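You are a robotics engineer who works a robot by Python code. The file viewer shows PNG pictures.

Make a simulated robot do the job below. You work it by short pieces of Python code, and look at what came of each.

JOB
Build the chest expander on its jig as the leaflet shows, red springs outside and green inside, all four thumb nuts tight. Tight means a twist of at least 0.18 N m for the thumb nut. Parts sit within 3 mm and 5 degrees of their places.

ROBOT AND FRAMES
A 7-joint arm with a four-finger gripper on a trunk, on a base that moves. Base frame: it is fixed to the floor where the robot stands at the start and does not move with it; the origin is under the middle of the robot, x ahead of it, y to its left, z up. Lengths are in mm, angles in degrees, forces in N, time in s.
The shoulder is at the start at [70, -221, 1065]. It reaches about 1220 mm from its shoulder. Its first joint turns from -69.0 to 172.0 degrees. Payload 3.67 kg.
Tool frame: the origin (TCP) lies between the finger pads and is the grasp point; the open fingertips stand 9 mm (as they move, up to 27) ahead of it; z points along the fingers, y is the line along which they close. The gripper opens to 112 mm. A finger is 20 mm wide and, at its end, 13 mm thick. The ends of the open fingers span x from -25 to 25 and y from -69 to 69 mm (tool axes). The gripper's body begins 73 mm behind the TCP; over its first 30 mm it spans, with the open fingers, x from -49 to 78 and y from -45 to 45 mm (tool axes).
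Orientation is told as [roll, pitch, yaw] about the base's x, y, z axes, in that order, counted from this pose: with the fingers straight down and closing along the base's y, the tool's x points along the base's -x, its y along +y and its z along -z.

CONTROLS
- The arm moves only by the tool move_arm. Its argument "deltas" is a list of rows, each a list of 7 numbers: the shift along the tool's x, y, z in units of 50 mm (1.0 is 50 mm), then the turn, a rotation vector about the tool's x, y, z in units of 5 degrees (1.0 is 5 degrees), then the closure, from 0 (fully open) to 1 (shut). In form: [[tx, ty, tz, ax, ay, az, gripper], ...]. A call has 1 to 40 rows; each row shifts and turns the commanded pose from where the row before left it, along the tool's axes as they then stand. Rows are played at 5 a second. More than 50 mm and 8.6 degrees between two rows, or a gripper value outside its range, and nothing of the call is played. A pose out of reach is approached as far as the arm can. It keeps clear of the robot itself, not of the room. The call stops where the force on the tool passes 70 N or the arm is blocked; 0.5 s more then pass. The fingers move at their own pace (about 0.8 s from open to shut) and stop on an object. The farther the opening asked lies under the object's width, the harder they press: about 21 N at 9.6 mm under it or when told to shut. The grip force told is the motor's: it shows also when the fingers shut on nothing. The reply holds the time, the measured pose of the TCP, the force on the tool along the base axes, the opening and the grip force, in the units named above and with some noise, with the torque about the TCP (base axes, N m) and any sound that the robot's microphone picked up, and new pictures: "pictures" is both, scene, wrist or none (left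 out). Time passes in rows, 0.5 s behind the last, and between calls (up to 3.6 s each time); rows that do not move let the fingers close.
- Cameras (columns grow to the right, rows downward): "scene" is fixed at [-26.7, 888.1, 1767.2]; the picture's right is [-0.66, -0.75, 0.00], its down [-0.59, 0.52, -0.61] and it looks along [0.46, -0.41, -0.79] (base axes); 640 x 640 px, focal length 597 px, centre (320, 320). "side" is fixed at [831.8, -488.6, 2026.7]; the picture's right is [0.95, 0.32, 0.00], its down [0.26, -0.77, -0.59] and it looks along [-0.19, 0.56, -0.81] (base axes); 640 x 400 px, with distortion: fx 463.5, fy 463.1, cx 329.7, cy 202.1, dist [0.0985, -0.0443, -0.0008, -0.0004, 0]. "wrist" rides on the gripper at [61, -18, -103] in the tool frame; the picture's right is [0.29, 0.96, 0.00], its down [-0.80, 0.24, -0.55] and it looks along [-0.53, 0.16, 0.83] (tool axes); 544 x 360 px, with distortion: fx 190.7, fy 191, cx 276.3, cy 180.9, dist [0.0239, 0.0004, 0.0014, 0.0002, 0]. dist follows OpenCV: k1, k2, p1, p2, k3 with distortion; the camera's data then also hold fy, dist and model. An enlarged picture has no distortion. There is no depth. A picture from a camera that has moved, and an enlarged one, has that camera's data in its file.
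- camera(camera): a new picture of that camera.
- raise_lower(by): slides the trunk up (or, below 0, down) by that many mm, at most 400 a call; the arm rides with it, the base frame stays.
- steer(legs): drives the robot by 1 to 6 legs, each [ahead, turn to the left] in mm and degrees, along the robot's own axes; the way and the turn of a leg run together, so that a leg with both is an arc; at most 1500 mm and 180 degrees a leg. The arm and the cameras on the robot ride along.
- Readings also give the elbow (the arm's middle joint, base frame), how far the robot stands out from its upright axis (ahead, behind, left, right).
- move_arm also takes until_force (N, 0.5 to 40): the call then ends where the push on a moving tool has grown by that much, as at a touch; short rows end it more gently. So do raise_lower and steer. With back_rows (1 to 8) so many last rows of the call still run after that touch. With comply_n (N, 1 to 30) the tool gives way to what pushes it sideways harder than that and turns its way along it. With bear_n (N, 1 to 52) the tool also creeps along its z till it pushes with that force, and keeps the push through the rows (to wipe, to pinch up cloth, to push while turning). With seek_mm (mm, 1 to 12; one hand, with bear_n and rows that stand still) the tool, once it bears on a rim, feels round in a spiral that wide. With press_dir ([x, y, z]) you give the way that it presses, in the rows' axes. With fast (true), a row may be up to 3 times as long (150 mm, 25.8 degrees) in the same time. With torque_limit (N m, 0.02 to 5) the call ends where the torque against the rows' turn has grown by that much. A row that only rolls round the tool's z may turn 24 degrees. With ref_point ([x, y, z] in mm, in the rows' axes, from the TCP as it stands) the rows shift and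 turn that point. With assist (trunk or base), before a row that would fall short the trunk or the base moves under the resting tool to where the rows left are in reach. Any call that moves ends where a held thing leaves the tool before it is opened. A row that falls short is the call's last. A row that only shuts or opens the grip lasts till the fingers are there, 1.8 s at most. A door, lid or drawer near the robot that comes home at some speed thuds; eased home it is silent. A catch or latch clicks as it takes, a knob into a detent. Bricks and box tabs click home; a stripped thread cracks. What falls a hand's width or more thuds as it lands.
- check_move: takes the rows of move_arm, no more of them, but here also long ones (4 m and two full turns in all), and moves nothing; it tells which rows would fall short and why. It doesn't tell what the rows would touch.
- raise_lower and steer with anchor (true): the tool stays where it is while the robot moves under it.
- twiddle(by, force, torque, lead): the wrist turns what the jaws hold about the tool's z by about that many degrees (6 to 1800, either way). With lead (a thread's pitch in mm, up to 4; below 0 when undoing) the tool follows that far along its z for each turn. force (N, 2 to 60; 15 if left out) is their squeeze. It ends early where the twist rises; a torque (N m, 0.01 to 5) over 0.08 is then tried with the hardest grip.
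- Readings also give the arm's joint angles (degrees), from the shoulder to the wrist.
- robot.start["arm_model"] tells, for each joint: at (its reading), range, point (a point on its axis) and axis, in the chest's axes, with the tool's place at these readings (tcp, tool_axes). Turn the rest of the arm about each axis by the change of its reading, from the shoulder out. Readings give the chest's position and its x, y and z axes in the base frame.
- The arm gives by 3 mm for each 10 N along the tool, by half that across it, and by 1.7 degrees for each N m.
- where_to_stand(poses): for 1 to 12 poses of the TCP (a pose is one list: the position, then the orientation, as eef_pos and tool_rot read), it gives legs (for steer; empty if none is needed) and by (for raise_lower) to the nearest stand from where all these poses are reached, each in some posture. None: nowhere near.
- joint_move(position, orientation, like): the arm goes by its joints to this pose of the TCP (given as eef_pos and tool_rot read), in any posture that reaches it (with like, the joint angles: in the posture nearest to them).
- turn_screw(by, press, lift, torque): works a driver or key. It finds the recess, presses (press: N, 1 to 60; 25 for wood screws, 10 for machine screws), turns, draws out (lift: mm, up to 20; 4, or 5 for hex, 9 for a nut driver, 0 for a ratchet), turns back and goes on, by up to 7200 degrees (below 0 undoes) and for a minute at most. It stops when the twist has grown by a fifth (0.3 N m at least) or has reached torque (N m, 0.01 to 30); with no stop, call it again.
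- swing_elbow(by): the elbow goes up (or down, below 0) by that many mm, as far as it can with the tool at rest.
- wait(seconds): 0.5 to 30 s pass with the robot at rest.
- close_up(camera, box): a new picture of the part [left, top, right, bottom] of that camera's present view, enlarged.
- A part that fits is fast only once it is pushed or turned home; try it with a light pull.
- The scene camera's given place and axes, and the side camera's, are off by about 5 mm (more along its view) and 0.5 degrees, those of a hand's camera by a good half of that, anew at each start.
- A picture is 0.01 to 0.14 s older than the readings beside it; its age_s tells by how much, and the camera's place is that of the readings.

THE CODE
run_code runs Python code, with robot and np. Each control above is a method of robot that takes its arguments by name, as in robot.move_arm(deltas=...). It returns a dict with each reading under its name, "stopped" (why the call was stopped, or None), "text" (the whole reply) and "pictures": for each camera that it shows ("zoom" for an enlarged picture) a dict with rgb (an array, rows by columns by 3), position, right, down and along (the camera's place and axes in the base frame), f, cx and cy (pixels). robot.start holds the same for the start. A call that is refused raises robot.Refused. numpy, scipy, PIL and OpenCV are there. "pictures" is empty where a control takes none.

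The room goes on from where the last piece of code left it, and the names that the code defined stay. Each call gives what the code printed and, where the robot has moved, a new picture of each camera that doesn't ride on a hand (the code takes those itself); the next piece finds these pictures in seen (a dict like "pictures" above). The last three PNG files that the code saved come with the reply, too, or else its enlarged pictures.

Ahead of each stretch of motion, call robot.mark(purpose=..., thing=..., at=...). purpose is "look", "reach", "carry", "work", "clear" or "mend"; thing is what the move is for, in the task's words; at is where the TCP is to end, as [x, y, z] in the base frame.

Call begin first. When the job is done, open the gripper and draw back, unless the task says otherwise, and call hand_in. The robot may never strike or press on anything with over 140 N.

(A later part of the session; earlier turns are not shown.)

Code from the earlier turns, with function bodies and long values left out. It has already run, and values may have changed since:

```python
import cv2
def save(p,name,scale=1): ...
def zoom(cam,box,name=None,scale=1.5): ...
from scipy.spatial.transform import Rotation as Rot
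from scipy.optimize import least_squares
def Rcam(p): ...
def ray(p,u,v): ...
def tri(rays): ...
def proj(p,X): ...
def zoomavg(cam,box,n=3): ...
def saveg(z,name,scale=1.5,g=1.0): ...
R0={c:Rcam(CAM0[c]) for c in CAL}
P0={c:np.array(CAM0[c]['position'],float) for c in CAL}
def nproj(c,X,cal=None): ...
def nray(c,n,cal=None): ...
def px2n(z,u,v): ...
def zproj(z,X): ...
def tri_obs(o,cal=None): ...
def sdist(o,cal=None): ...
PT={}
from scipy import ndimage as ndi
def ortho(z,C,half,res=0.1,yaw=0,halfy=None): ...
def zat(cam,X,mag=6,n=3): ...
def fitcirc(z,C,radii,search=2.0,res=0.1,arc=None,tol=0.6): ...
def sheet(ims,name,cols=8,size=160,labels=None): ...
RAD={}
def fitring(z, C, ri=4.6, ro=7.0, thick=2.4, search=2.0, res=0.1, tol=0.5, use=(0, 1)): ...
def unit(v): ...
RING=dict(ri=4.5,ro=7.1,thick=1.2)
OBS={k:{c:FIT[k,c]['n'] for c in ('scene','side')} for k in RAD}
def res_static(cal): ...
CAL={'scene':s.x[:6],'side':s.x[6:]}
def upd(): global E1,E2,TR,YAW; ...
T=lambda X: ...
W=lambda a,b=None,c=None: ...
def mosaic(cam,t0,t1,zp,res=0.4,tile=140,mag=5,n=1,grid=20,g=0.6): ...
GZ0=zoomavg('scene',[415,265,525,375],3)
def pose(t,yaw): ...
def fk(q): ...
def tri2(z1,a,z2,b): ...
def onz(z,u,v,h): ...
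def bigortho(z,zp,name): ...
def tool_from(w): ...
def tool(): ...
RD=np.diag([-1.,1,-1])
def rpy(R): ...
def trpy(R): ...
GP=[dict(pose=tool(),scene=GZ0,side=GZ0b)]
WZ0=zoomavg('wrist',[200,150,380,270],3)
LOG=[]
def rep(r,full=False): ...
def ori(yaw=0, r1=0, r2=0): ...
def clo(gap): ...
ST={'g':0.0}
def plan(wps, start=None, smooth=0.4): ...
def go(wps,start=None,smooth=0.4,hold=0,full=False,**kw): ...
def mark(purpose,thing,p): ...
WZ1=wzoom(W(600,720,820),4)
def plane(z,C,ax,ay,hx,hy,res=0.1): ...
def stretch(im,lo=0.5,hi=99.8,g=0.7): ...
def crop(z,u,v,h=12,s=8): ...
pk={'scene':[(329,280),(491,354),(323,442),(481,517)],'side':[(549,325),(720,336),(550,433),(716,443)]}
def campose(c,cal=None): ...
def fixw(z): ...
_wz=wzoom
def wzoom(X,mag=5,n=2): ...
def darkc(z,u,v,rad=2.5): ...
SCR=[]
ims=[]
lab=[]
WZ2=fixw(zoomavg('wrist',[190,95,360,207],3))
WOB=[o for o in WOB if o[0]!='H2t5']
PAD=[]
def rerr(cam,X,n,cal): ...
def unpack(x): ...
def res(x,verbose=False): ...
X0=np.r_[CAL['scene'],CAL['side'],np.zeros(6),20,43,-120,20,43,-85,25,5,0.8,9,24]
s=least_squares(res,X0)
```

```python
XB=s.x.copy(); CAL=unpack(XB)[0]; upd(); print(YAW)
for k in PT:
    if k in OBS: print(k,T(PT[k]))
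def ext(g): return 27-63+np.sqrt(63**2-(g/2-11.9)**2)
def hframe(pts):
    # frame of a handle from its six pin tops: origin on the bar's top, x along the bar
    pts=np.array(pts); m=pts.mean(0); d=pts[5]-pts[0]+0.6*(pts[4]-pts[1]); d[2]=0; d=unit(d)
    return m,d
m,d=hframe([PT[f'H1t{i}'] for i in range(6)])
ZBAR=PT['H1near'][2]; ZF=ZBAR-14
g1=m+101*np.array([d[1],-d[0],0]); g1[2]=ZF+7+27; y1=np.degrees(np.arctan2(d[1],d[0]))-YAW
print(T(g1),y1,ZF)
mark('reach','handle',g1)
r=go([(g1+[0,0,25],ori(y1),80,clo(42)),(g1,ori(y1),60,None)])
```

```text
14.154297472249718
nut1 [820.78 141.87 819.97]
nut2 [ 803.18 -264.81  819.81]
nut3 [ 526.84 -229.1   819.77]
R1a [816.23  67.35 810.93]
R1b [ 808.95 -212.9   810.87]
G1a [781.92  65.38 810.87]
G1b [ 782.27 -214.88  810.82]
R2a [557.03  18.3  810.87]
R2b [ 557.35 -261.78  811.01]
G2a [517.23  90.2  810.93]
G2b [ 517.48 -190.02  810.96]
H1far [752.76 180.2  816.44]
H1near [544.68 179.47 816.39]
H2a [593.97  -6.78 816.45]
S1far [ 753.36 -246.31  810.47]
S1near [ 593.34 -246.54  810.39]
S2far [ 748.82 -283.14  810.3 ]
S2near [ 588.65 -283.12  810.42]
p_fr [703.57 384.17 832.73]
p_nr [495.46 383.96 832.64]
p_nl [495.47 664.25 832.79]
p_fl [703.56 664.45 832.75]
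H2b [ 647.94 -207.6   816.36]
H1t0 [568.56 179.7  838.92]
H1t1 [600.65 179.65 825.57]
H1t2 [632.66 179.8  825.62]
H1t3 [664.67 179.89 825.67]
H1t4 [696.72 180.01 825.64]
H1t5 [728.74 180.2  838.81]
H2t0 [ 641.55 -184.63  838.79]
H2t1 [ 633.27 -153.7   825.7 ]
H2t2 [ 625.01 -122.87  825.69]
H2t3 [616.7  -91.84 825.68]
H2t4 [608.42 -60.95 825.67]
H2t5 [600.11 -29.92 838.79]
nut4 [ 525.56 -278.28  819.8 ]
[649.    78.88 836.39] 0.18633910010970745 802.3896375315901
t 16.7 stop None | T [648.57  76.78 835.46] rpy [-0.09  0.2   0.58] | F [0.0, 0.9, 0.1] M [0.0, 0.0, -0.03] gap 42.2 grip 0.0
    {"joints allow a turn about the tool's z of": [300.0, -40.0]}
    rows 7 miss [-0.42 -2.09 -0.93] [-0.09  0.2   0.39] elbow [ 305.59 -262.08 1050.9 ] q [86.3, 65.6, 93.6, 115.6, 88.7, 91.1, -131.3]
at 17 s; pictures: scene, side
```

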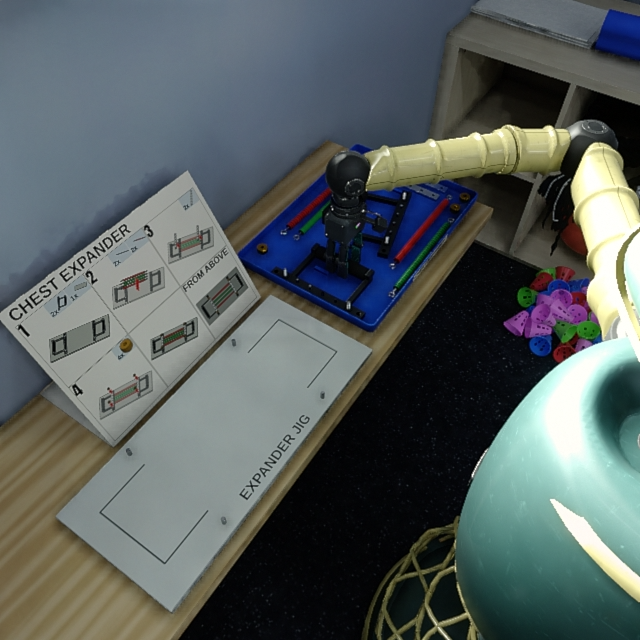

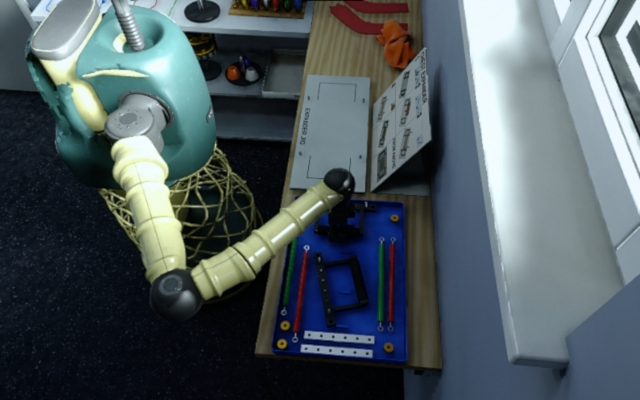

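```python
def grip(gap,n=1,full=False):
    g=clo(gap); r=robot.move_arm(deltas=[[0,0,0,0,0,0,g]]*n); ST['g']=g; rep(r,full); return r
r=grip(0,1,True); p,R=tool(); print(T(p),trpy(R))
def meas(X,rad=2.0,cams=('scene','side','wrist'),search=2.5,kind='circ',show=None,lab='',it=2,verbose=True,mag=8,**kw):
    X=np.array(X,float); zs={c:(wzoom(X,6,1) if c=='wrist' else zat(c,X,mag,2)) for c in cams}
    for i in range(it):
        fs={c:(fitcirc(z,X,[rad],search=search,tol=0.4,**kw) if kind=='circ' else fitring(z,X,search=search,**RING)) for c,z in zs.items()}
        if len(cams)>1: X,e=tri([nray(zs[c]['cam'],fs[c]['n']) for c in cams])
        else: X,e=fs[cams[0]]['X'],[0]
        if max(e)>0.6: break
        search=1.0
    if show is not None:
        for c in cams: show.append((fs[c]['vis'],lab+' '+c[:2]))
    if verbose: print(lab,T(X),'res',np.round(e,2))
    return X
def showall(sh,name='a.png',cols=6,size=200): sheet([a for a,b in sh],name,cols,size,[b for a,b in sh])
sh=[]
for k in ['H1t0','H1t1','H1t2']: meas(PT[k]-2*E2,cams=('scene','wrist'),show=sh,lab=k)
for k in ['H1t5']: meas(PT[k]-2*E2,cams=('scene','side'),show=sh,lab=k)
showall(sh)
```

```text
t: 17.3
eef_pos: [607.8, 235.0, 834.6]
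tool_rot: [-0.1, 0.3, 14.6]
ft_force: [0.1, -1.2, 0.5]
mean force: [-0.02, -0.38, 0.42]
moment: [-0.12, -0.09, 0.0]
finger_gap: 29.5
grasp_force: 21.1
joint angles: [86.2, 65.6, 93.5, 115.6, 88.7, 91.0, -131.3]
elbow: [360.4, -179.4, 1050.9]
joints allow a turn about the tool's z of: [300.0, -40.0]
trunk travel left (down, up): [-513.0, 327.0]
robot x, y, heading: [-109.5, 414.0, 13.3]
stands out: [710.0, 280.0, 300.0, 764.0]
chest position: [-105.3, 410.1, 1065.9]
chest axes: [[0.9729, 0.2314, -0.0002], [-0.2314, 0.9729, 0.0007], [0.0004, -0.0006, 1.0]]
[648.33  76.77 835.05] [-0.06  0.21  0.56]
H1t0 [568.47 176.74 838.08] res [0.5 0.5]
H1t1 [600.68 176.98 825.04] res [0.57 0.57]
H1t2 [632.79 177.28 825.04] res [0.68 0.68]
H1t5 [727.75 178.97 838.87] res [0.02 0.02]
at 17 s; pictures: scene, side, a.png
```

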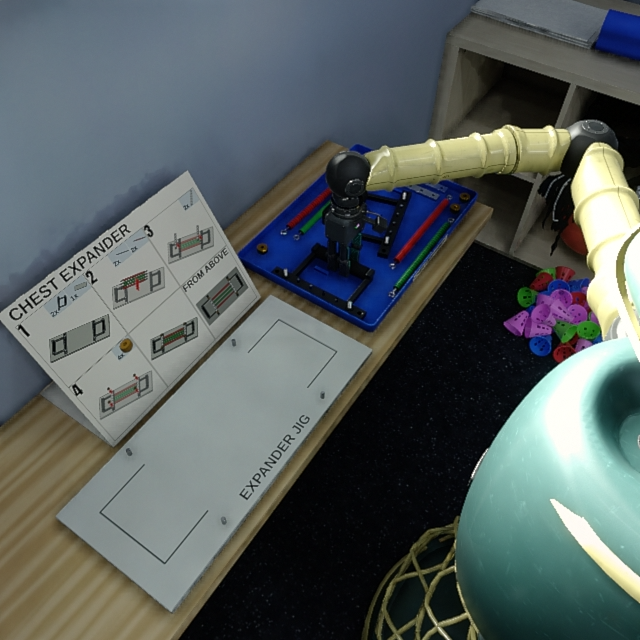

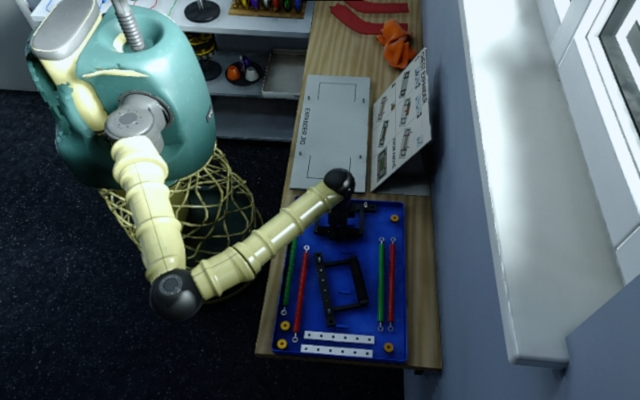

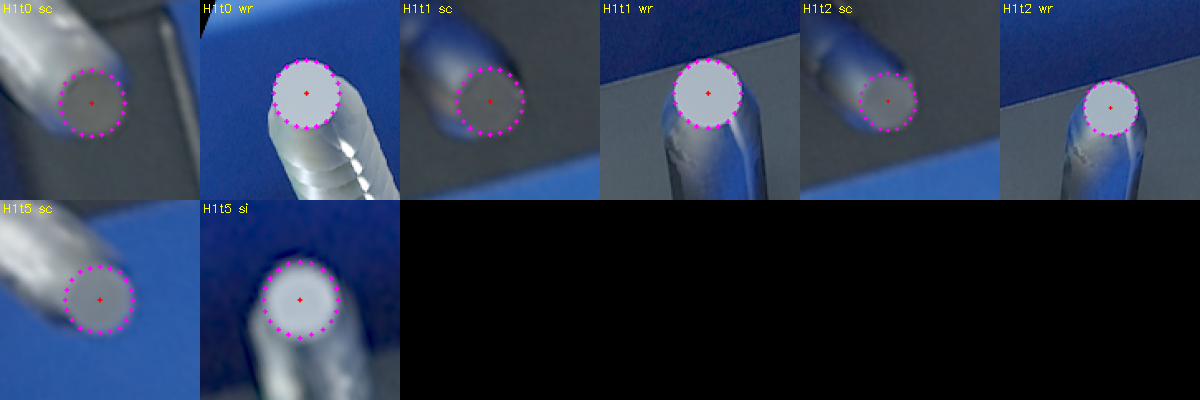

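```python
SC=unpack(XB)[1]
def vis_tool(show=None,verbose=True):
    p,R=tool(); obs=[]
    for c in ('scene','side'):
        z=zat(c,p-105*R[:,2],8,2); P,_=campose(c)
        for sy in (1,-1):
            if (unit(P-p)@R[:,1])*sy<0.2: continue
            # joint search of the four screws
            Xs=[p+R@(SC[tb]*[sx,sy,1]) for sx in (1,-1) for tb in (0,1)]
            for X,(sx,tb) in zip(Xs,[(a,b) for a in (1,-1) for b in (0,1)]):
                im=plane(z,X,R[:,0],R[:,2],7,7,0.1).mean(2); im=np.sqrt(im.clip(0))
                yy,xx=np.mgrid[-25:26,-25:26]*0.1; rr=np.hypot(xx,yy)
                k=((rr>1.2)&(rr<1.9))/((rr>1.2)&(rr<1.9)).sum()-(rr<0.75)/(rr<0.75).sum()
                sc=cv2.filter2D(im,-1,k.astype(np.float32))[25:-25,25:-25]
                i=np.unravel_index(sc.argmax(),sc.shape); dx,dz=(i[1]-45)*0.1,(i[0]-45)*0.1
                if show is not None:
                    v=stretch(np.dstack([im]*3)).copy(); cv2.drawMarker(v,(int(i[1]+25),int(i[0]+25)),(255,0,0),cv2.MARKER_CROSS,8,1); show.append((v,f'{c[:2]} {sc[i]:.2f}'))
                if sc[i]>0.35: obs.append((c,sx,sy,tb,nproj(c,X+dx*R[:,0]+dz*R[:,2])[0]))
    f=lambda d:np.r_[np.ravel([rerr(c,p+d+R@(SC[tb]*[sx,sy,1]),n,CAL) for c,sx,sy,tb,n in obs])/0.15,d/1.5]
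    s=least_squares(f,np.zeros(3),loss='cauchy')
    if verbose: print('vis offset',T(s.x),'n',[o[0][:2] for o in obs],'rms',round(float(np.sqrt(np.mean(s.fun[:-3]**2))*0.15),2) if obs else None)
    return p+s.x,R,obs
sh=[]; pv,Rv,obs=vis_tool(sh); showall(sh,cols=4)
for r,p,R in LOG: print(T(np.array(r['eef_pos'])-p),np.array(r['tool_rot'])-rpy(R),r['chest position'])
```

```text
vis offset [-1.47  1.28 -0.2 ] n ['sc', 'sc', 'sc', 'sc', 'si', 'si', 'si', 'si'] rms 0.62
[ 0.23 -1.55 -0.06] [ 0.1   0.06 -0.2 ] [-105.8, 410.0, 1065.3]
[-0.36 -0.37  1.59] [-0.05 -0.05  0.01] [-105.0, 409.5, 1066.0]
[-1.57  2.41 -0.46] [-0.01  0.1  -0.03] [-105.2, 410.0, 1065.8]
[-1.51  2.47 -0.45] [-0.04  0.09 -0.12] [-105.3, 410.1, 1065.9]
at 17 s; pictures: a.png
```

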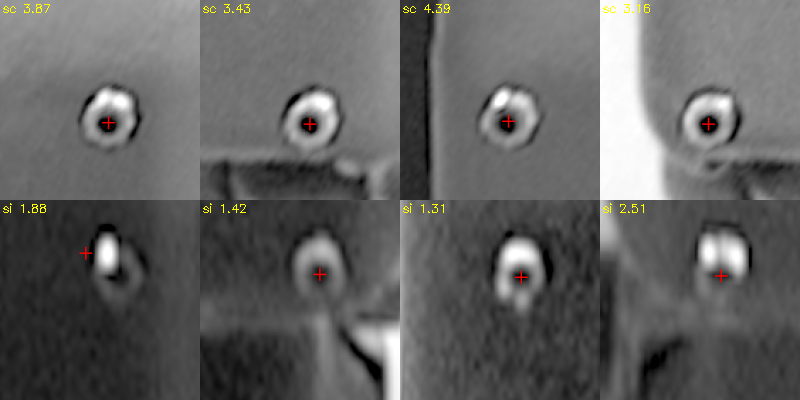

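```python
p,R=tool(); pk1=(p.copy(),R.copy())
JR=(PT['p_fr']+PT['p_nr'])/2; JL=(PT['p_fl']+PT['p_nl'])/2; ZJ=JR[2]-16
mark('carry','handle',JR-101*E2+[0,0,17])
r=go([(p+[0,0,45],R,90,None)],hold=2)
HM=np.array([[-80,0,22.4],[-48,0,9.25],[-16,0,9.25],[16,0,9.25],[48,0,9.25],[80,0,22.4]])
sh=[]
p2,R2=tool()
for k in ['H1t0','H1t5']: meas(PT[k]-2*E2+[0,0,44],cams=('scene','side') if k=='H1t5' else ('scene','wrist'),show=sh,lab=k,search=5)
pv,Rv,obs=vis_tool(sh)
showall(sh); saveg(zat('scene',p2+50*E2,4,1),'b.png',1.4,0.7)
```

```text
t 18.8 stop None | T [649.43  77.51 879.46] rpy [-0.13  0.19  0.56] | F [1.0, 0.0, -1.3] M [-0.08, -0.03, 0.01] gap 29.5 grip 20.5
    {'mean force': [-0.42, -0.06, -1.71], "joints allow a turn about the tool's z of": [300.0, -40.0]}
    rows 7 miss [ 1.1   0.75 -0.59] [-0.07 -0.03 -0.01] elbow [ 307.8  -258.21 1069.  ] q [89.9, 65.4, 94.4, 115.3, 91.8, 94.3, -131.3]
H1t0 [568.64 177.14 878.15] res [0.96 0.96]
H1t5 [729.21 178.6  883.89] res [0.02 0.02]
vis offset [-1.06  0.34  0.74] n ['sc', 'sc', 'sc', 'sc', 'si', 'si', 'si', 'si'] rms 0.05
at 19 s; pictures: scene, side, a.png, b.png
```

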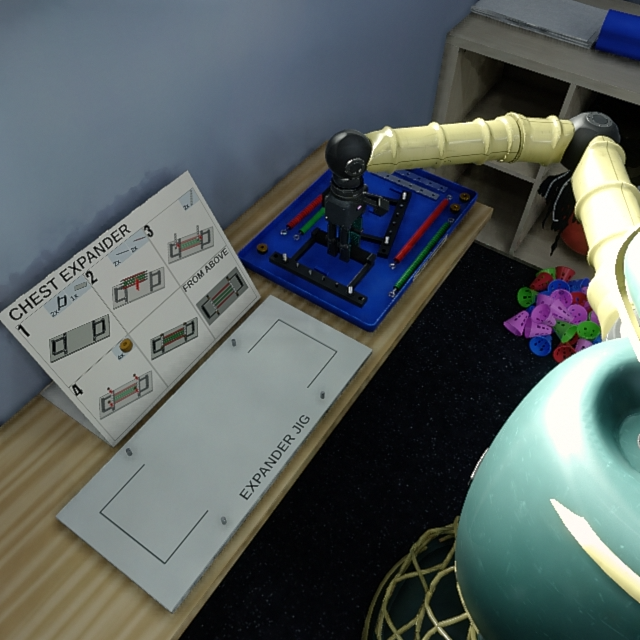

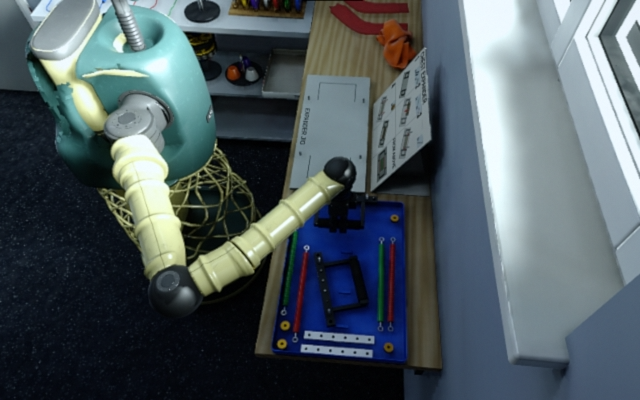

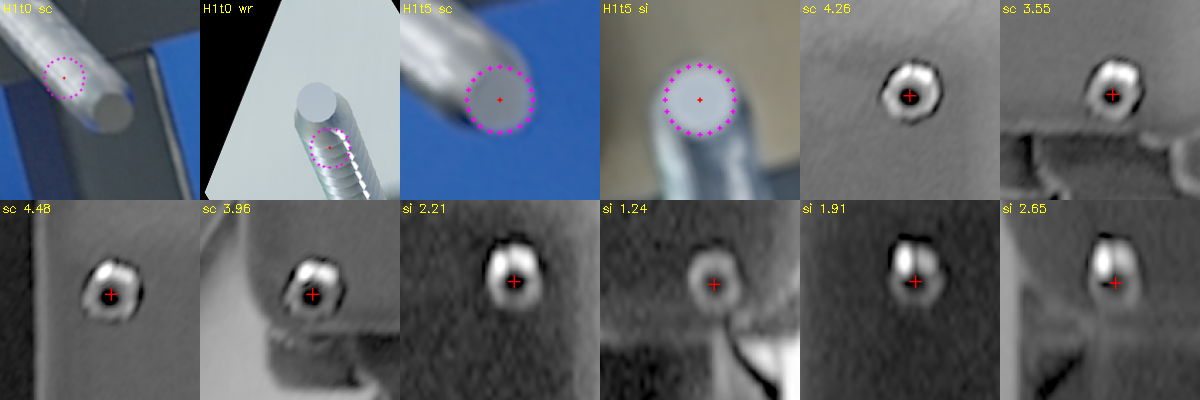

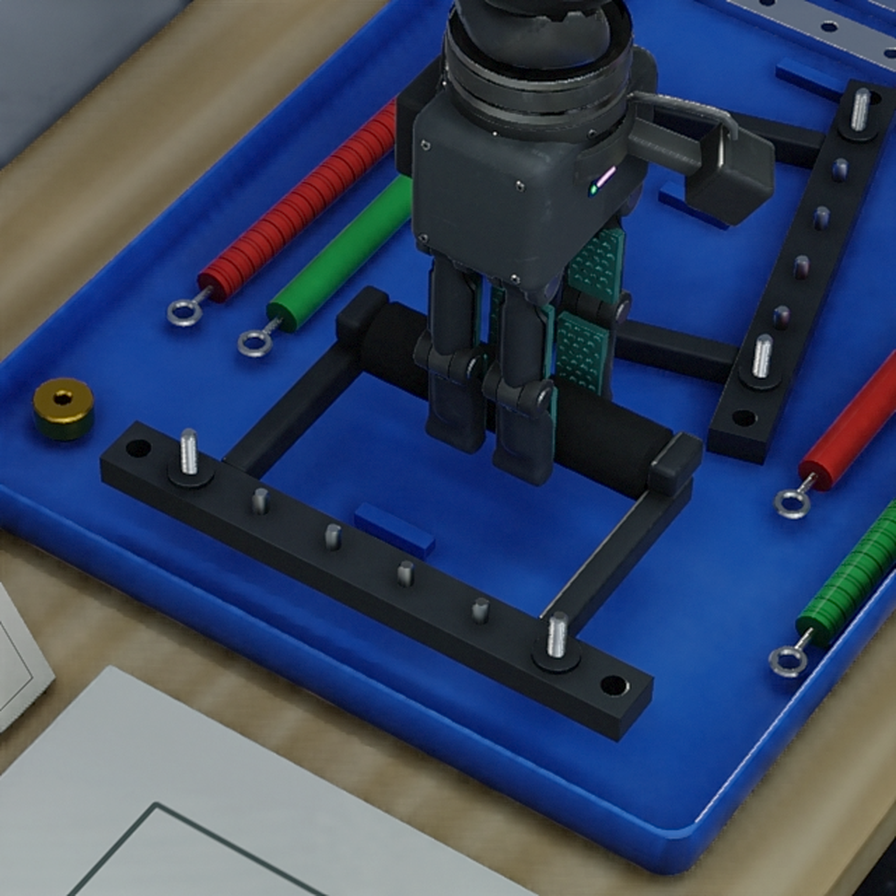

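```python
def scoremap(z,C,r,search,res=0.15,step=0.25):
    half=r+search+2
    g=np.sqrt(np.clip(ortho(z,C,half,res),0,None)/255)
    gx=ndi.gaussian_filter(g,(1.8,1.8,0),order=(0,1,0)); gy=ndi.gaussian_filter(g,(1.8,1.8,0),order=(1,0,0))
    th=np.radians(np.arange(0,360,10.)); cs,sn=np.cos(th),-np.sin(th); c0=half/res
    off=np.arange(-search,search+1e-6,step); ox,oy=np.meshgrid(off,off)
    x=c0+(ox[...,None]+r*cs)/res; y=c0+(oy[...,None]+r*sn)/res; o=0
    for ch in range(3):
        a=ndi.map_coordinates(gx[...,ch],[y,x],order=1)*cs+ndi.map_coordinates(gy[...,ch],[y,x],order=1)*sn; o=o+a*a
    return (o**0.25).mean(-1),ox,-oy
HMOD=[([-104,0,0],4.65),([104,0,0],4.65)]+[(list(x),2.0) for x in HM]
def fitmodel(MOD,c0,yaw0,cams=('scene','side'),search=4,show=None,tiltp=0.3,zp=1.5,loc=0.9,skip=()):
    Rm=TR@Rot.from_euler('z',yaw0,degrees=True).as_matrix(); obs=[]
    for c in cams:
        Xs=[c0+Rm@np.array(m) for m,_ in MOD]
        zz={sg:zat(c,c0+Rm@np.array([sg*58,0,5]),7,2) for sg in (-1,1)}
        zs=[zz[1 if m[0]>0 else -1] for m,_ in MOD]
        tot=0
        for z,X,(m,r) in zip(zs,Xs,MOD):
            sc,ox,oy=scoremap(z,X,r,search); tot=tot+ndi.maximum_filter(sc,3)
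        i=np.unravel_index(ndi.gaussian_filter(tot,0.7).argmax(),tot.shape); d=np.array([ox[i],oy[i],0])
        for j,(z,X,(m,r)) in enumerate(zip(zs,Xs,MOD)):
            f=fitcirc(z,X+d,[r],search=loc,tol=0.35); sc,_,_=scoremap(z,f['X'],r,0.25)
            ok=sc.max()>0.085 and f['rms']<0.13 and abs(f['r'][0]-r)<0.3 and (c,j) not in skip
            if show is not None: show.append((f['vis'],f"{c[:2]}{j} {sc.max():.2f} {f['rms']:.2f} {'ok' if ok else 'X'}"))
            if ok: obs.append((c,np.array(m,float),f['n']))
    def f(x):
        R=TR@Rot.from_rotvec(np.radians([x[3],x[4],0])).as_matrix()@Rot.from_euler('z',yaw0+x[5],degrees=True).as_matrix()
        return np.r_[np.ravel([rerr(c,c0+x[:3]+R@m,n,CAL) for c,m,n in obs])/0.1,x/np.array([10,10,zp,tiltp,tiltp,3])]
    s=least_squares(f,np.zeros(6),loss='soft_l1'); s=least_squares(f,s.x,loss='cauchy',f_scale=2)
    cc=c0+s.x[:3]
    print('part at',T(cc),'tilt',s.x[3:5],'yaw',round(yaw0+s.x[5],2),'seen',[sum(o[0]==c for o in obs) for c in cams],'med res',round(float(np.median(np.abs(s.fun[:-6]))*0.1),2))
    return cc,yaw0+s.x[5],s.x[3:5]
sh=[]; hc,hy,ht=fitmodel(HMOD,W(649.2,177.7,861.5),0.6,show=sh)
p,R=tool(); JY=np.degrees(np.arctan2(*(T(PT['p_fr']-PT['p_nr'])[[1,0]])))
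def Rz(a): return Rot.from_euler('z',a,degrees=True).as_matrix()
tgt=np.array([JR[0],JR[1],JR[2]+14+5])
Rn=Rz(JY-hy)@R; pn=tgt+Rz(JY-hy)@(p-hc)+1.0*E1
r=go([(pn+[0,0,22]-15*E2,Rn,200,None),(pn+[0,0,14],Rn,80,None),(pn,Rn,50,None)])
sh=[]; hc,hy,ht=fitmodel(HMOD,tgt,JY,show=sh); showall(sh,cols=8,size=160); print('off',T(hc-tgt),hy-JY)
```

```text
part at [649.21 177.67 861.57] tilt [-0.06 -0.06] yaw 0.66 seen [8, 5] med res 0.03
t 21.1 stop None | T [600.99 283.12 870.49] rpy [-0.02  0.38 -0.05] | F [0.4, 0.9, -1.9] M [-0.08, -0.01, 0.0] gap 29.5 grip 20.5
    {"joints allow a turn about the tool's z of": [270.0, -60.0]}
    rows 10 miss [ 1.31 -0.79  0.91] [ 0.11  0.2  -0.01] elbow [ 431.83 -167.58 1067.5 ] q [88.9, 48.0, 94.1, 122.9, 91.6, 93.3, -105.8]
part at [601.49 384.48 852.73] tilt [0.04 0.09] yaw 0.1 seen [8, 3] med res 0.04
off [1.98 0.42 1.04] 0.03857481736052647
at 21 s; pictures: scene, side, a.png
```

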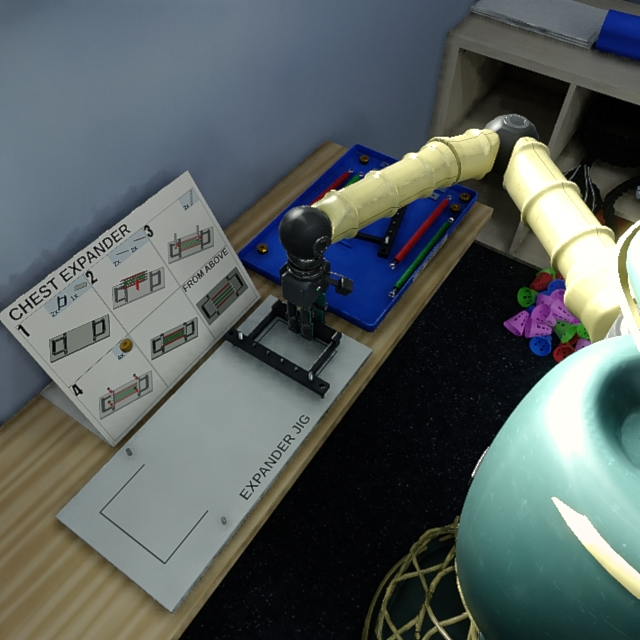

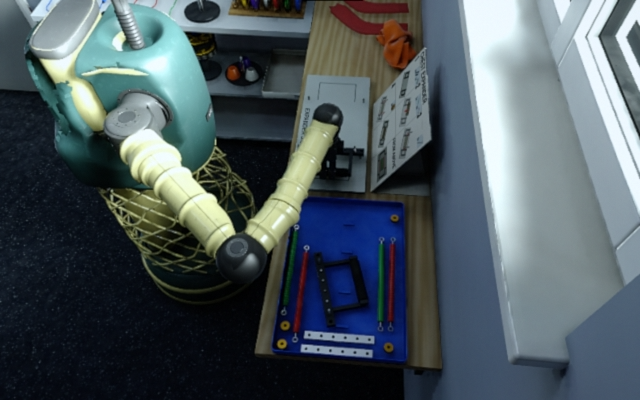

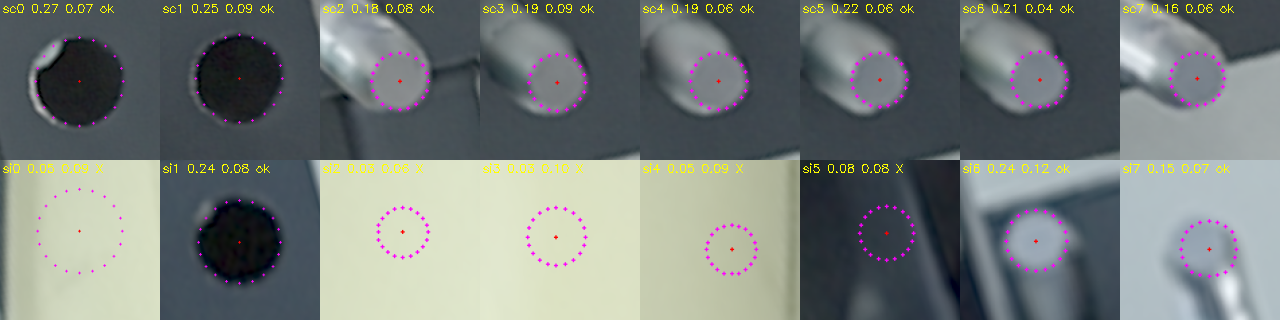

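```python
def relrows(steps,g=None):
    # steps: (shift in bench axes, rotvec in bench axes deg or None, closure or None)
    p,R=tool(); rows=[]; gg=ST['g'] if g is None else g
    for st in steps:
        d=TR@np.array(st[0],float); w=TR@np.array(st[1],float) if len(st)>1 and st[1] is not None else np.zeros(3)
        if len(st)>2 and st[2] is not None: gg=st[2]
        rows.append([float(x) for x in np.r_[R.T@d/50,R.T@w/5,gg]]); R=Rot.from_rotvec(np.radians(w)).as_matrix()@R
    return rows
def rel(steps,full=False,**kw):
    rows=relrows(steps); r=robot.move_arm(deltas=rows,**kw); ST['g']=rows[-1][6]; rep(r,full); return r
o=T(hc-tgt)
r=rel([([-o[0],-o[1],-2],),([0,0,-2],)]+[([0,0,-3],)]*7,until_force=6)
sh=[]; p,R=tool(); hc,hy,ht=fitmodel(HMOD,np.array([JR[0],JR[1],p[2]-18]),JY,show=sh,skip=[(c,j) for c in('scene','side') for j in (0,1)]); showall(sh,cols=8,size=160); print('off',T(hc-JR),hy-JY)
saveg(zat('scene',hc,5,1),'b.png',1.4,0.7)
```

```text
t 23.8 stop stopped in row 9: the force on the tool changed by as much as was asked; the commanded pose now lies on the row's line, as far along as the tool got | T [597.6  281.92 848.61] rpy [ 0.08  0.3  -0.06] | F [1.6, -1.3, -1.0] M [-0.07, -0.13, 0.05] gap 29.5 grip 21.3
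    {"joints allow a turn about the tool's z of": [270.0, -60.0], 'stopped in row 9': "the force on the tool changed by as much as was asked; the commanded pose now lies on the row's line, as far along as the tool got"}
part at [598.89 384.11 831.02] tilt [ 0.14 -0.04] yaw -0.04 seen [6, 2] med res 0.03
off [-0.62  0.05 -1.67] -0.09620141091586376
at 24 s; pictures: scene, side, a.png, b.png
```

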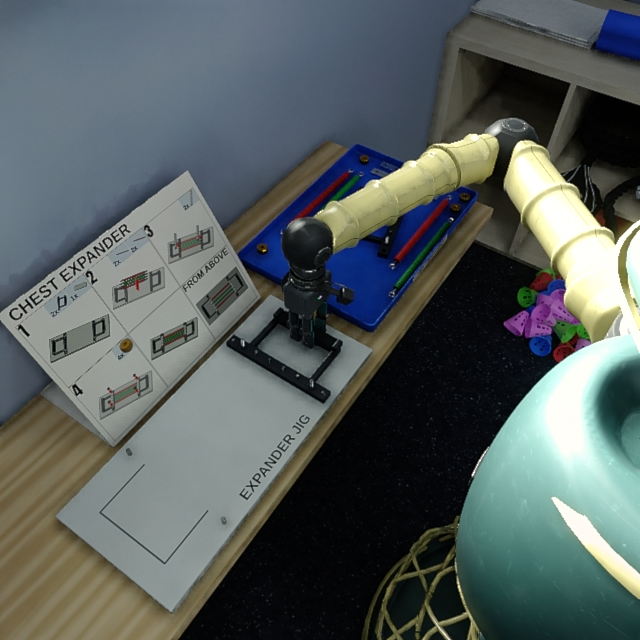

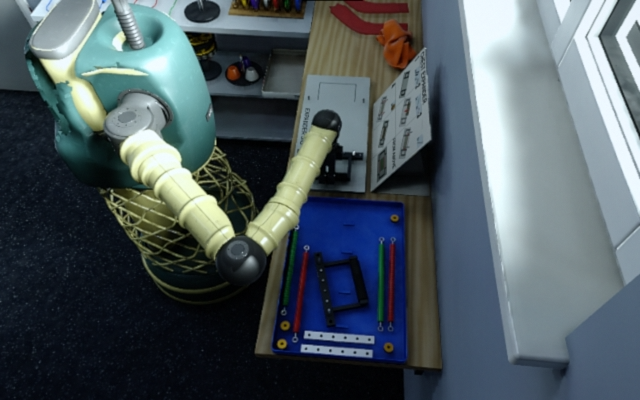

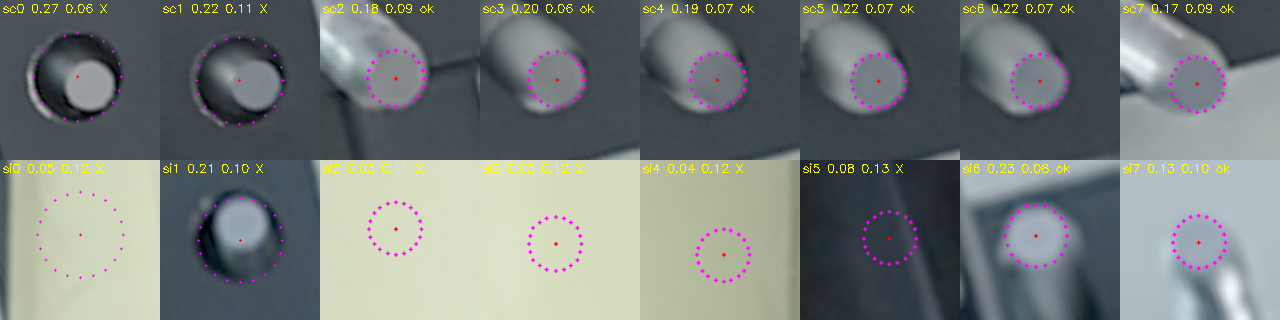

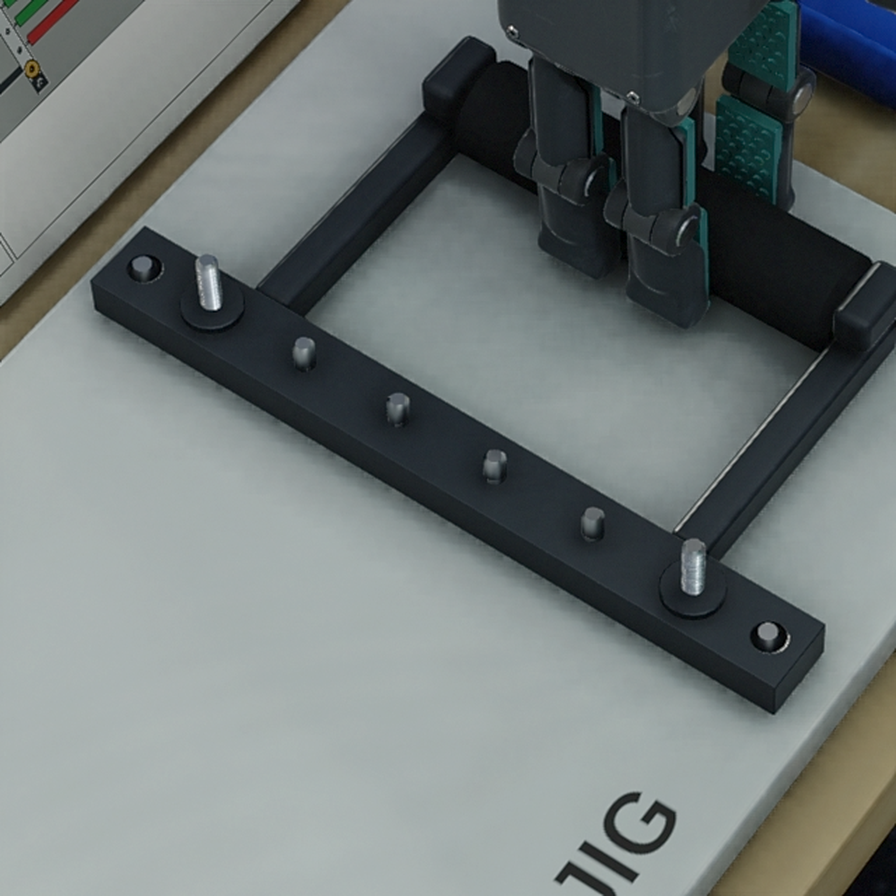

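```python
def est():
    p,R=tool(); r=LOG[-1][0]
    R2=Rot.from_euler('xyz',r['tool_rot'],degrees=True).as_matrix()@RD
    return (p+np.array(r['eef_pos']))/2,Rot.from_matrix([R,R2]).mean().as_matrix()
def go(wps,start=None,smooth=0.4,hold=0,full=False,pre=None,post=None,**kw):
    if pre is not None: ST['g']=clo(pre)
    rows,path,end=plan(wps,start or est(),smooth)
    if pre is not None: rows=[[0,0,0,0,0,0,clo(pre)]]+rows
    if post is not None: rows+=[[0,0,0,0,0,0,rows[-1][6]],[0,0,0,0,0,0,clo(post)]]
    rows+= [[0,0,0,0,0,0,rows[-1][6]]]*hold
    r=robot.move_arm(deltas=rows,**kw); ST['g']=rows[-1][6]
    rep(r,full); p,R=est()
    print('    rows',len(rows),'miss',T(p-end[0]),np.degrees(Rot.from_matrix(R@end[1].T).as_rotvec())@TR,'elbow',T(r['elbow']),'q',r['joint angles'])
    return r
p,R=est()
mark('clear','handle',p+[0,0,45])
r=grip(44)
m2,d2=hframe([PT[f'H2t{i}'] for i in range(6)])
g2=m2+101*np.array([d2[1],-d2[0],0]); g2[2]=839.5; y2=np.degrees(np.arctan2(d2[1],d2[0]))-YAW-180; print(T(g2),y2)
mark('reach','second handle',g2)
r=go([(p+[0,0,45],R,110,None),(g2+[0,0,55],ori(y2),220,None),(g2+[0,0,20],ori(y2),100,None),(g2,ori(y2),60,None)])
sh=[]; pv,Rv,obs=vis_tool(sh); print(T(pv-g2))
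hR=fitmodel(HMOD[2:],W(599,384,831),0)
saveg(zat('scene',g2,5,1),'a.png',1.4,0.7)
```

```text
t 24.4 stop None | T [596.33 284.19 846.92] rpy [0.14 0.4  0.07] | F [0.3, -0.2, 0.3] M [0.03, 0.0, 0.03] gap 44.3 grip 0.0
    {'mean force': [1.15, -0.55, 0.22], "joints allow a turn about the tool's z of": [270.0, -60.0]}
[718.41 -81.19 839.5 ] -75.00601702710313
t 28.3 stop None | T [716.84 -82.26 840.21] rpy [  0.23  -0.31 -74.91] | F [-0.7, -0.5, -0.7] M [-0.01, -0.03, 0.01] gap 44.3 grip 0.0
    {"joints allow a turn about the tool's z of": [240.0, -90.0]}
    rows 18 miss [-1.29 -1.21  0.9 ] [-0.23 -0.34  0.08] elbow [ 275.85 -274.9  1063.  ] q [87.2, 69.3, 92.7, 98.4, 88.7, 90.1, -76.8]
vis offset [0. 0. 0.] n [] rms None
[-1.56 -1.07  0.71]
part at [598.88 384.6  829.44] tilt [ 0.09 -0.07] yaw -0.04 seen [6, 6] med res 0.05
at 28 s; pictures: scene, side, a.png
```

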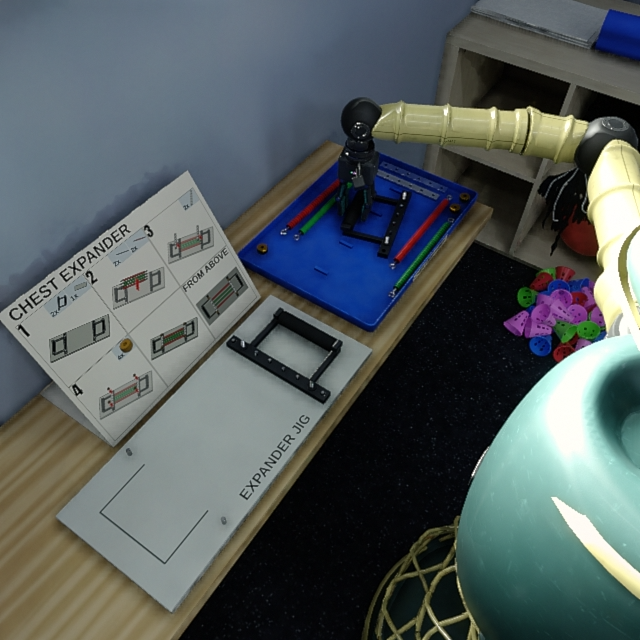

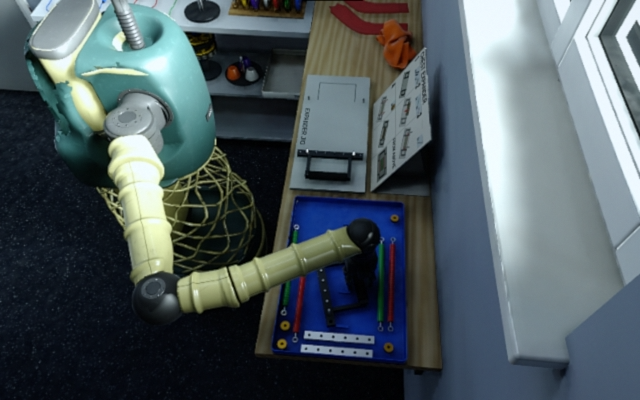

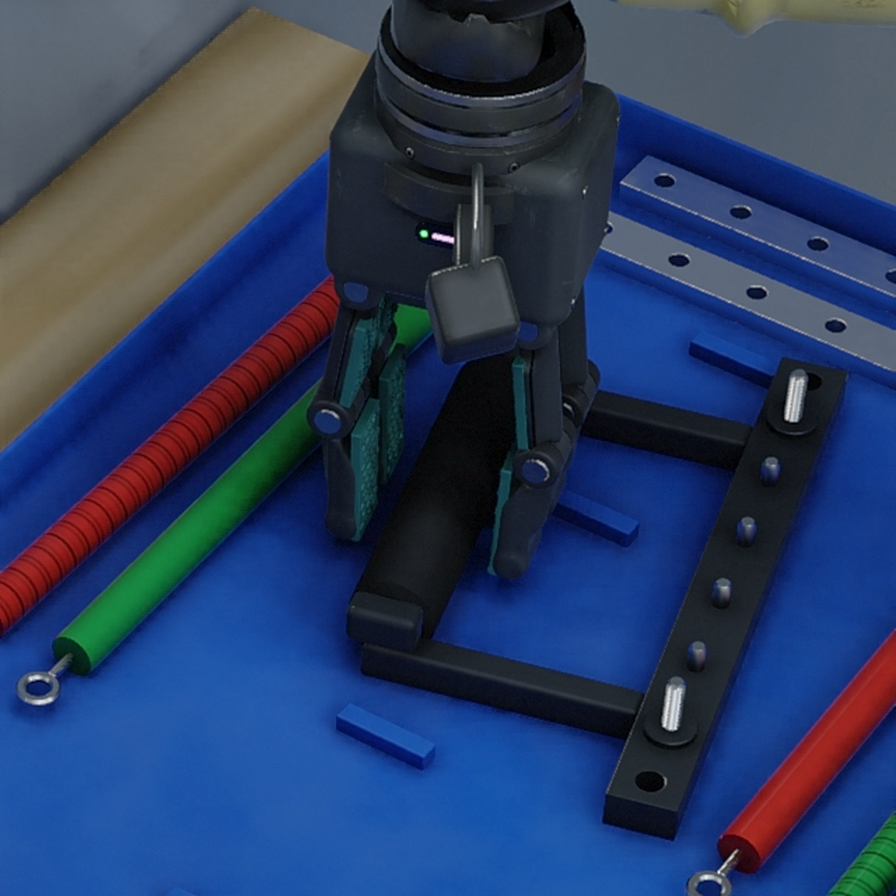

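```python
for h in ('S1','S2'):
    for i in range(1,5):
        k=f'{h}h{i}'; X=PT[h+'near']+(PT[h+'far']-PT[h+'near'])*i/5; RAD[k]=[3.65]; PT[k]=X
        OBS[k]={c:nproj(c,X)[0] for c in ('scene','side')}
for k in RAD:
    if k[0]=='H': RAD[k]=[2.0] if k[2]=='t' else [4.7]
    if k[0]=='S': RAD[k]=[3.65]
    if k[0]=='p': RAD[k]=[2.5]
def wrist_obs(keys,search=4,show=None,maxd=380):
    w=robot.camera(camera='wrist')['pictures']['wrist']; out=[]
    for k in keys:
        X=PT[k]; u,v=proj(w,X)[0]
        if (X-w['position'])@w['along']<30 or not(10<u<534 and 10<v<262) or np.linalg.norm(X-w['position'])>maxd: continue
        z=wzoom(X,6,1)
        if k[0] in 'RG':
            f=fitring(z,X,search=search,**RING); ok=f['score']>0.27; t=f"{k} {f['score']:.2f}"
        else:
            f=fitcirc(z,X,RAD[k],search=search,tol=0.35); sc=scoremap(z,f['X'],RAD[k][0],0.25)[0].max()
            ok=sc>0.13 and f['rms']<0.1 and abs(f['r'][0]-RAD[k][0])<0.2; t=f"{k} {sc:.2f} {f['rms']:.2f}"
        if show is not None: show.append((f['vis'],t+(' ok' if ok else ' X')))
        if ok: out.append((k,z['cam'],f['n'])); print('  ',k,T(f['X']-X)[:2],end='')
    print(); return out
STATIC=[k for k in OBS if not k.startswith('H1')]
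sh=[]; wo=wrist_obs(STATIC,show=sh); showall(sh,cols=8,size=160)
POSES=[dict(pose=tool(),est=est(),w=wo,scene=zat('scene',tool()[0]+[0,0,70],8),side=zat('side',tool()[0]+[0,0,70],8))]
saveg(POSES[-1]['scene'],'b.png',1.6,0.6); saveg(POSES[-1]['side'],'c.png',2,0.55)
```

```text
R2b [-1.07 -1.21]   S1near [-0.59 -0.68]   S2near [-0.56 -0.83]   H2t1 [-0.62 -0.52]   H2t2 [-0.62 -0.44]   H2t3 [-0.56 -0.58]   H2t4 [-0.51 -0.63]   S1h1 [-0.63 -0.73]   S2h1 [-0.68 -0.9 ]
at 28 s; pictures: a.png, b.png, c.png
```

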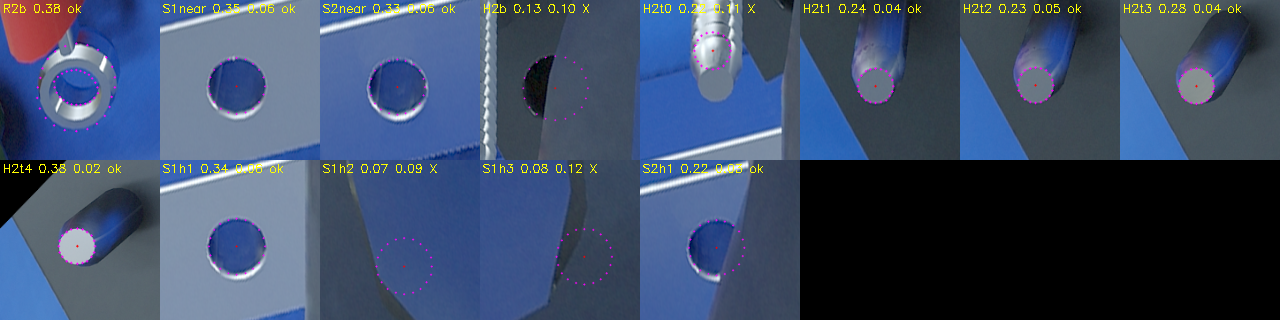

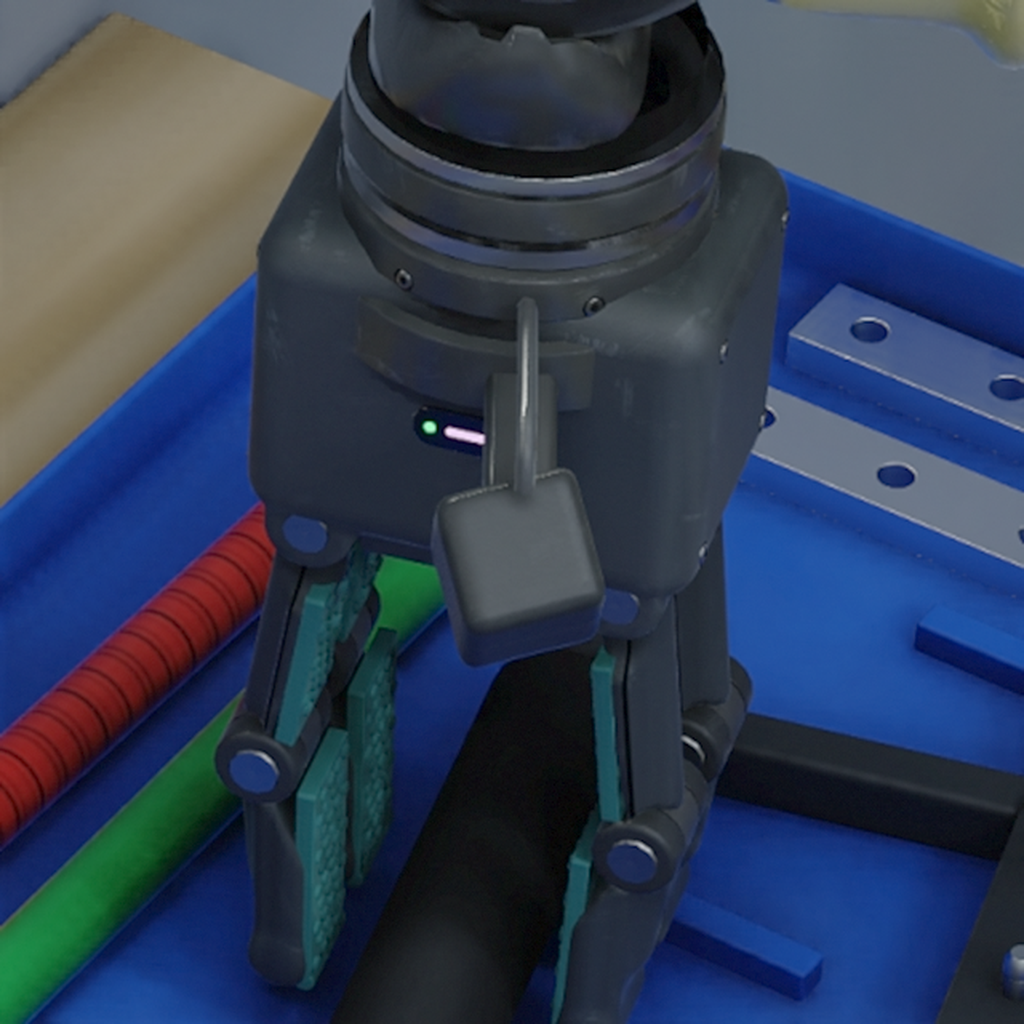

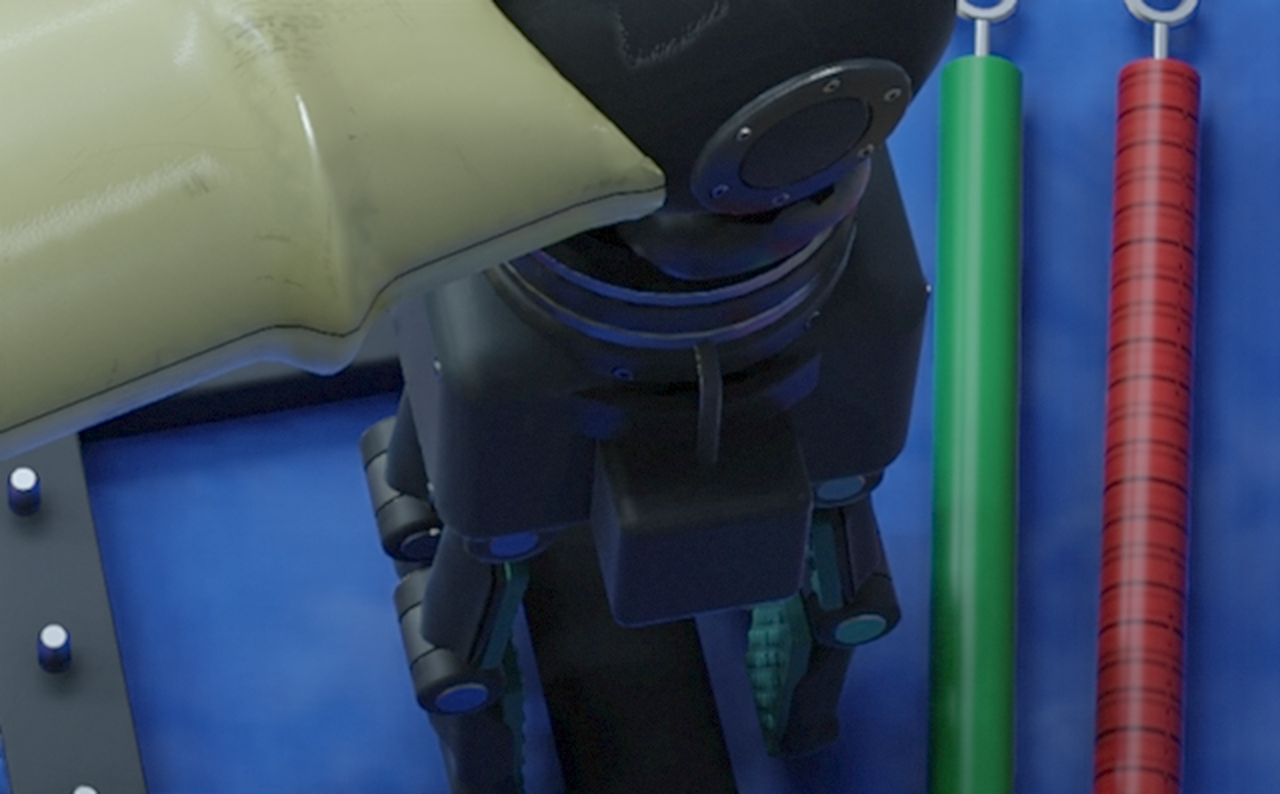

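```python
r=grip(0)
c2=m2.copy(); c2[2]=ZBAR
hc,hy,ht=fitmodel(HMOD,c2,y2+180)
p,R=est(); JYL=np.degrees(np.arctan2(*(T(PT['p_fl']-PT['p_nl'])[[1,0]])))+180
tgt=np.array([JL[0],JL[1],JL[2]+14+5])-0.3*E1+0.2*E2
Rn=Rz(JYL-hy)@R; pn=tgt+Rz(JYL-hy)@(p-hc); print(T(pn),trpy(Rn))
mark('carry','second handle',pn-[0,0,22])
Rmid=Rz(0.5*(JYL-hy))@R
r=go([(p+[0,0,50],R,100,None),(W(625,250,918),Rmid,220,None),(pn+[0,0,40]-60*E2,Rn,220,None),(pn+[0,0,18],Rn,120,None),(pn,Rn,50,None)])
sh=[]; hc,hy,ht=fitmodel(HMOD,tgt,JYL,show=sh); showall(sh,cols=8,size=160); print('off',T(hc-tgt),hy-JYL)
```

```text
t 29.0 stop None | T [716.73 -82.62 840.54] rpy [  0.25  -0.25 -74.9 ] | F [0.0, -0.1, -0.6] M [-0.01, 0.03, 0.01] gap 29.9 grip 21.0
    {'mean force': [0.07, 0.25, 0.13], "joints allow a turn about the tool's z of": [240.0, -90.0]}
part at [ 620.67 -107.14  816.34] tilt [-0.03  0.06] yaw 105.01 seen [8, 6] med res 0.03
[600.49 763.94 876.21] [ 0.28 -0.27  0.12]
t 35.7 stop None | T [605.84 763.43 877.89] rpy [ 0.3  -0.18 -0.25] | F [0.1, 0.4, -2.2] M [0.11, 0.04, 0.0] gap 29.9 grip 21.3
    {"joints allow a turn about the tool's z of": [260.0, -80.0]}
    rows 28 miss [ 4.96 -0.1   1.94] [ 0.07  0.13 -0.37] elbow [ 580.61  284.56 1080.3 ] q [91.6, -5.8, 91.9, 86.3, 91.4, 91.5, -88.4]
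part at [602.41 667.44 851.25] tilt [0.   0.32] yaw 179.95 seen [8, 4] med res 0.18
off [ 3.19  2.89 -0.52] -0.10812953062301744
at 36 s; pictures: scene, side, a.png
```

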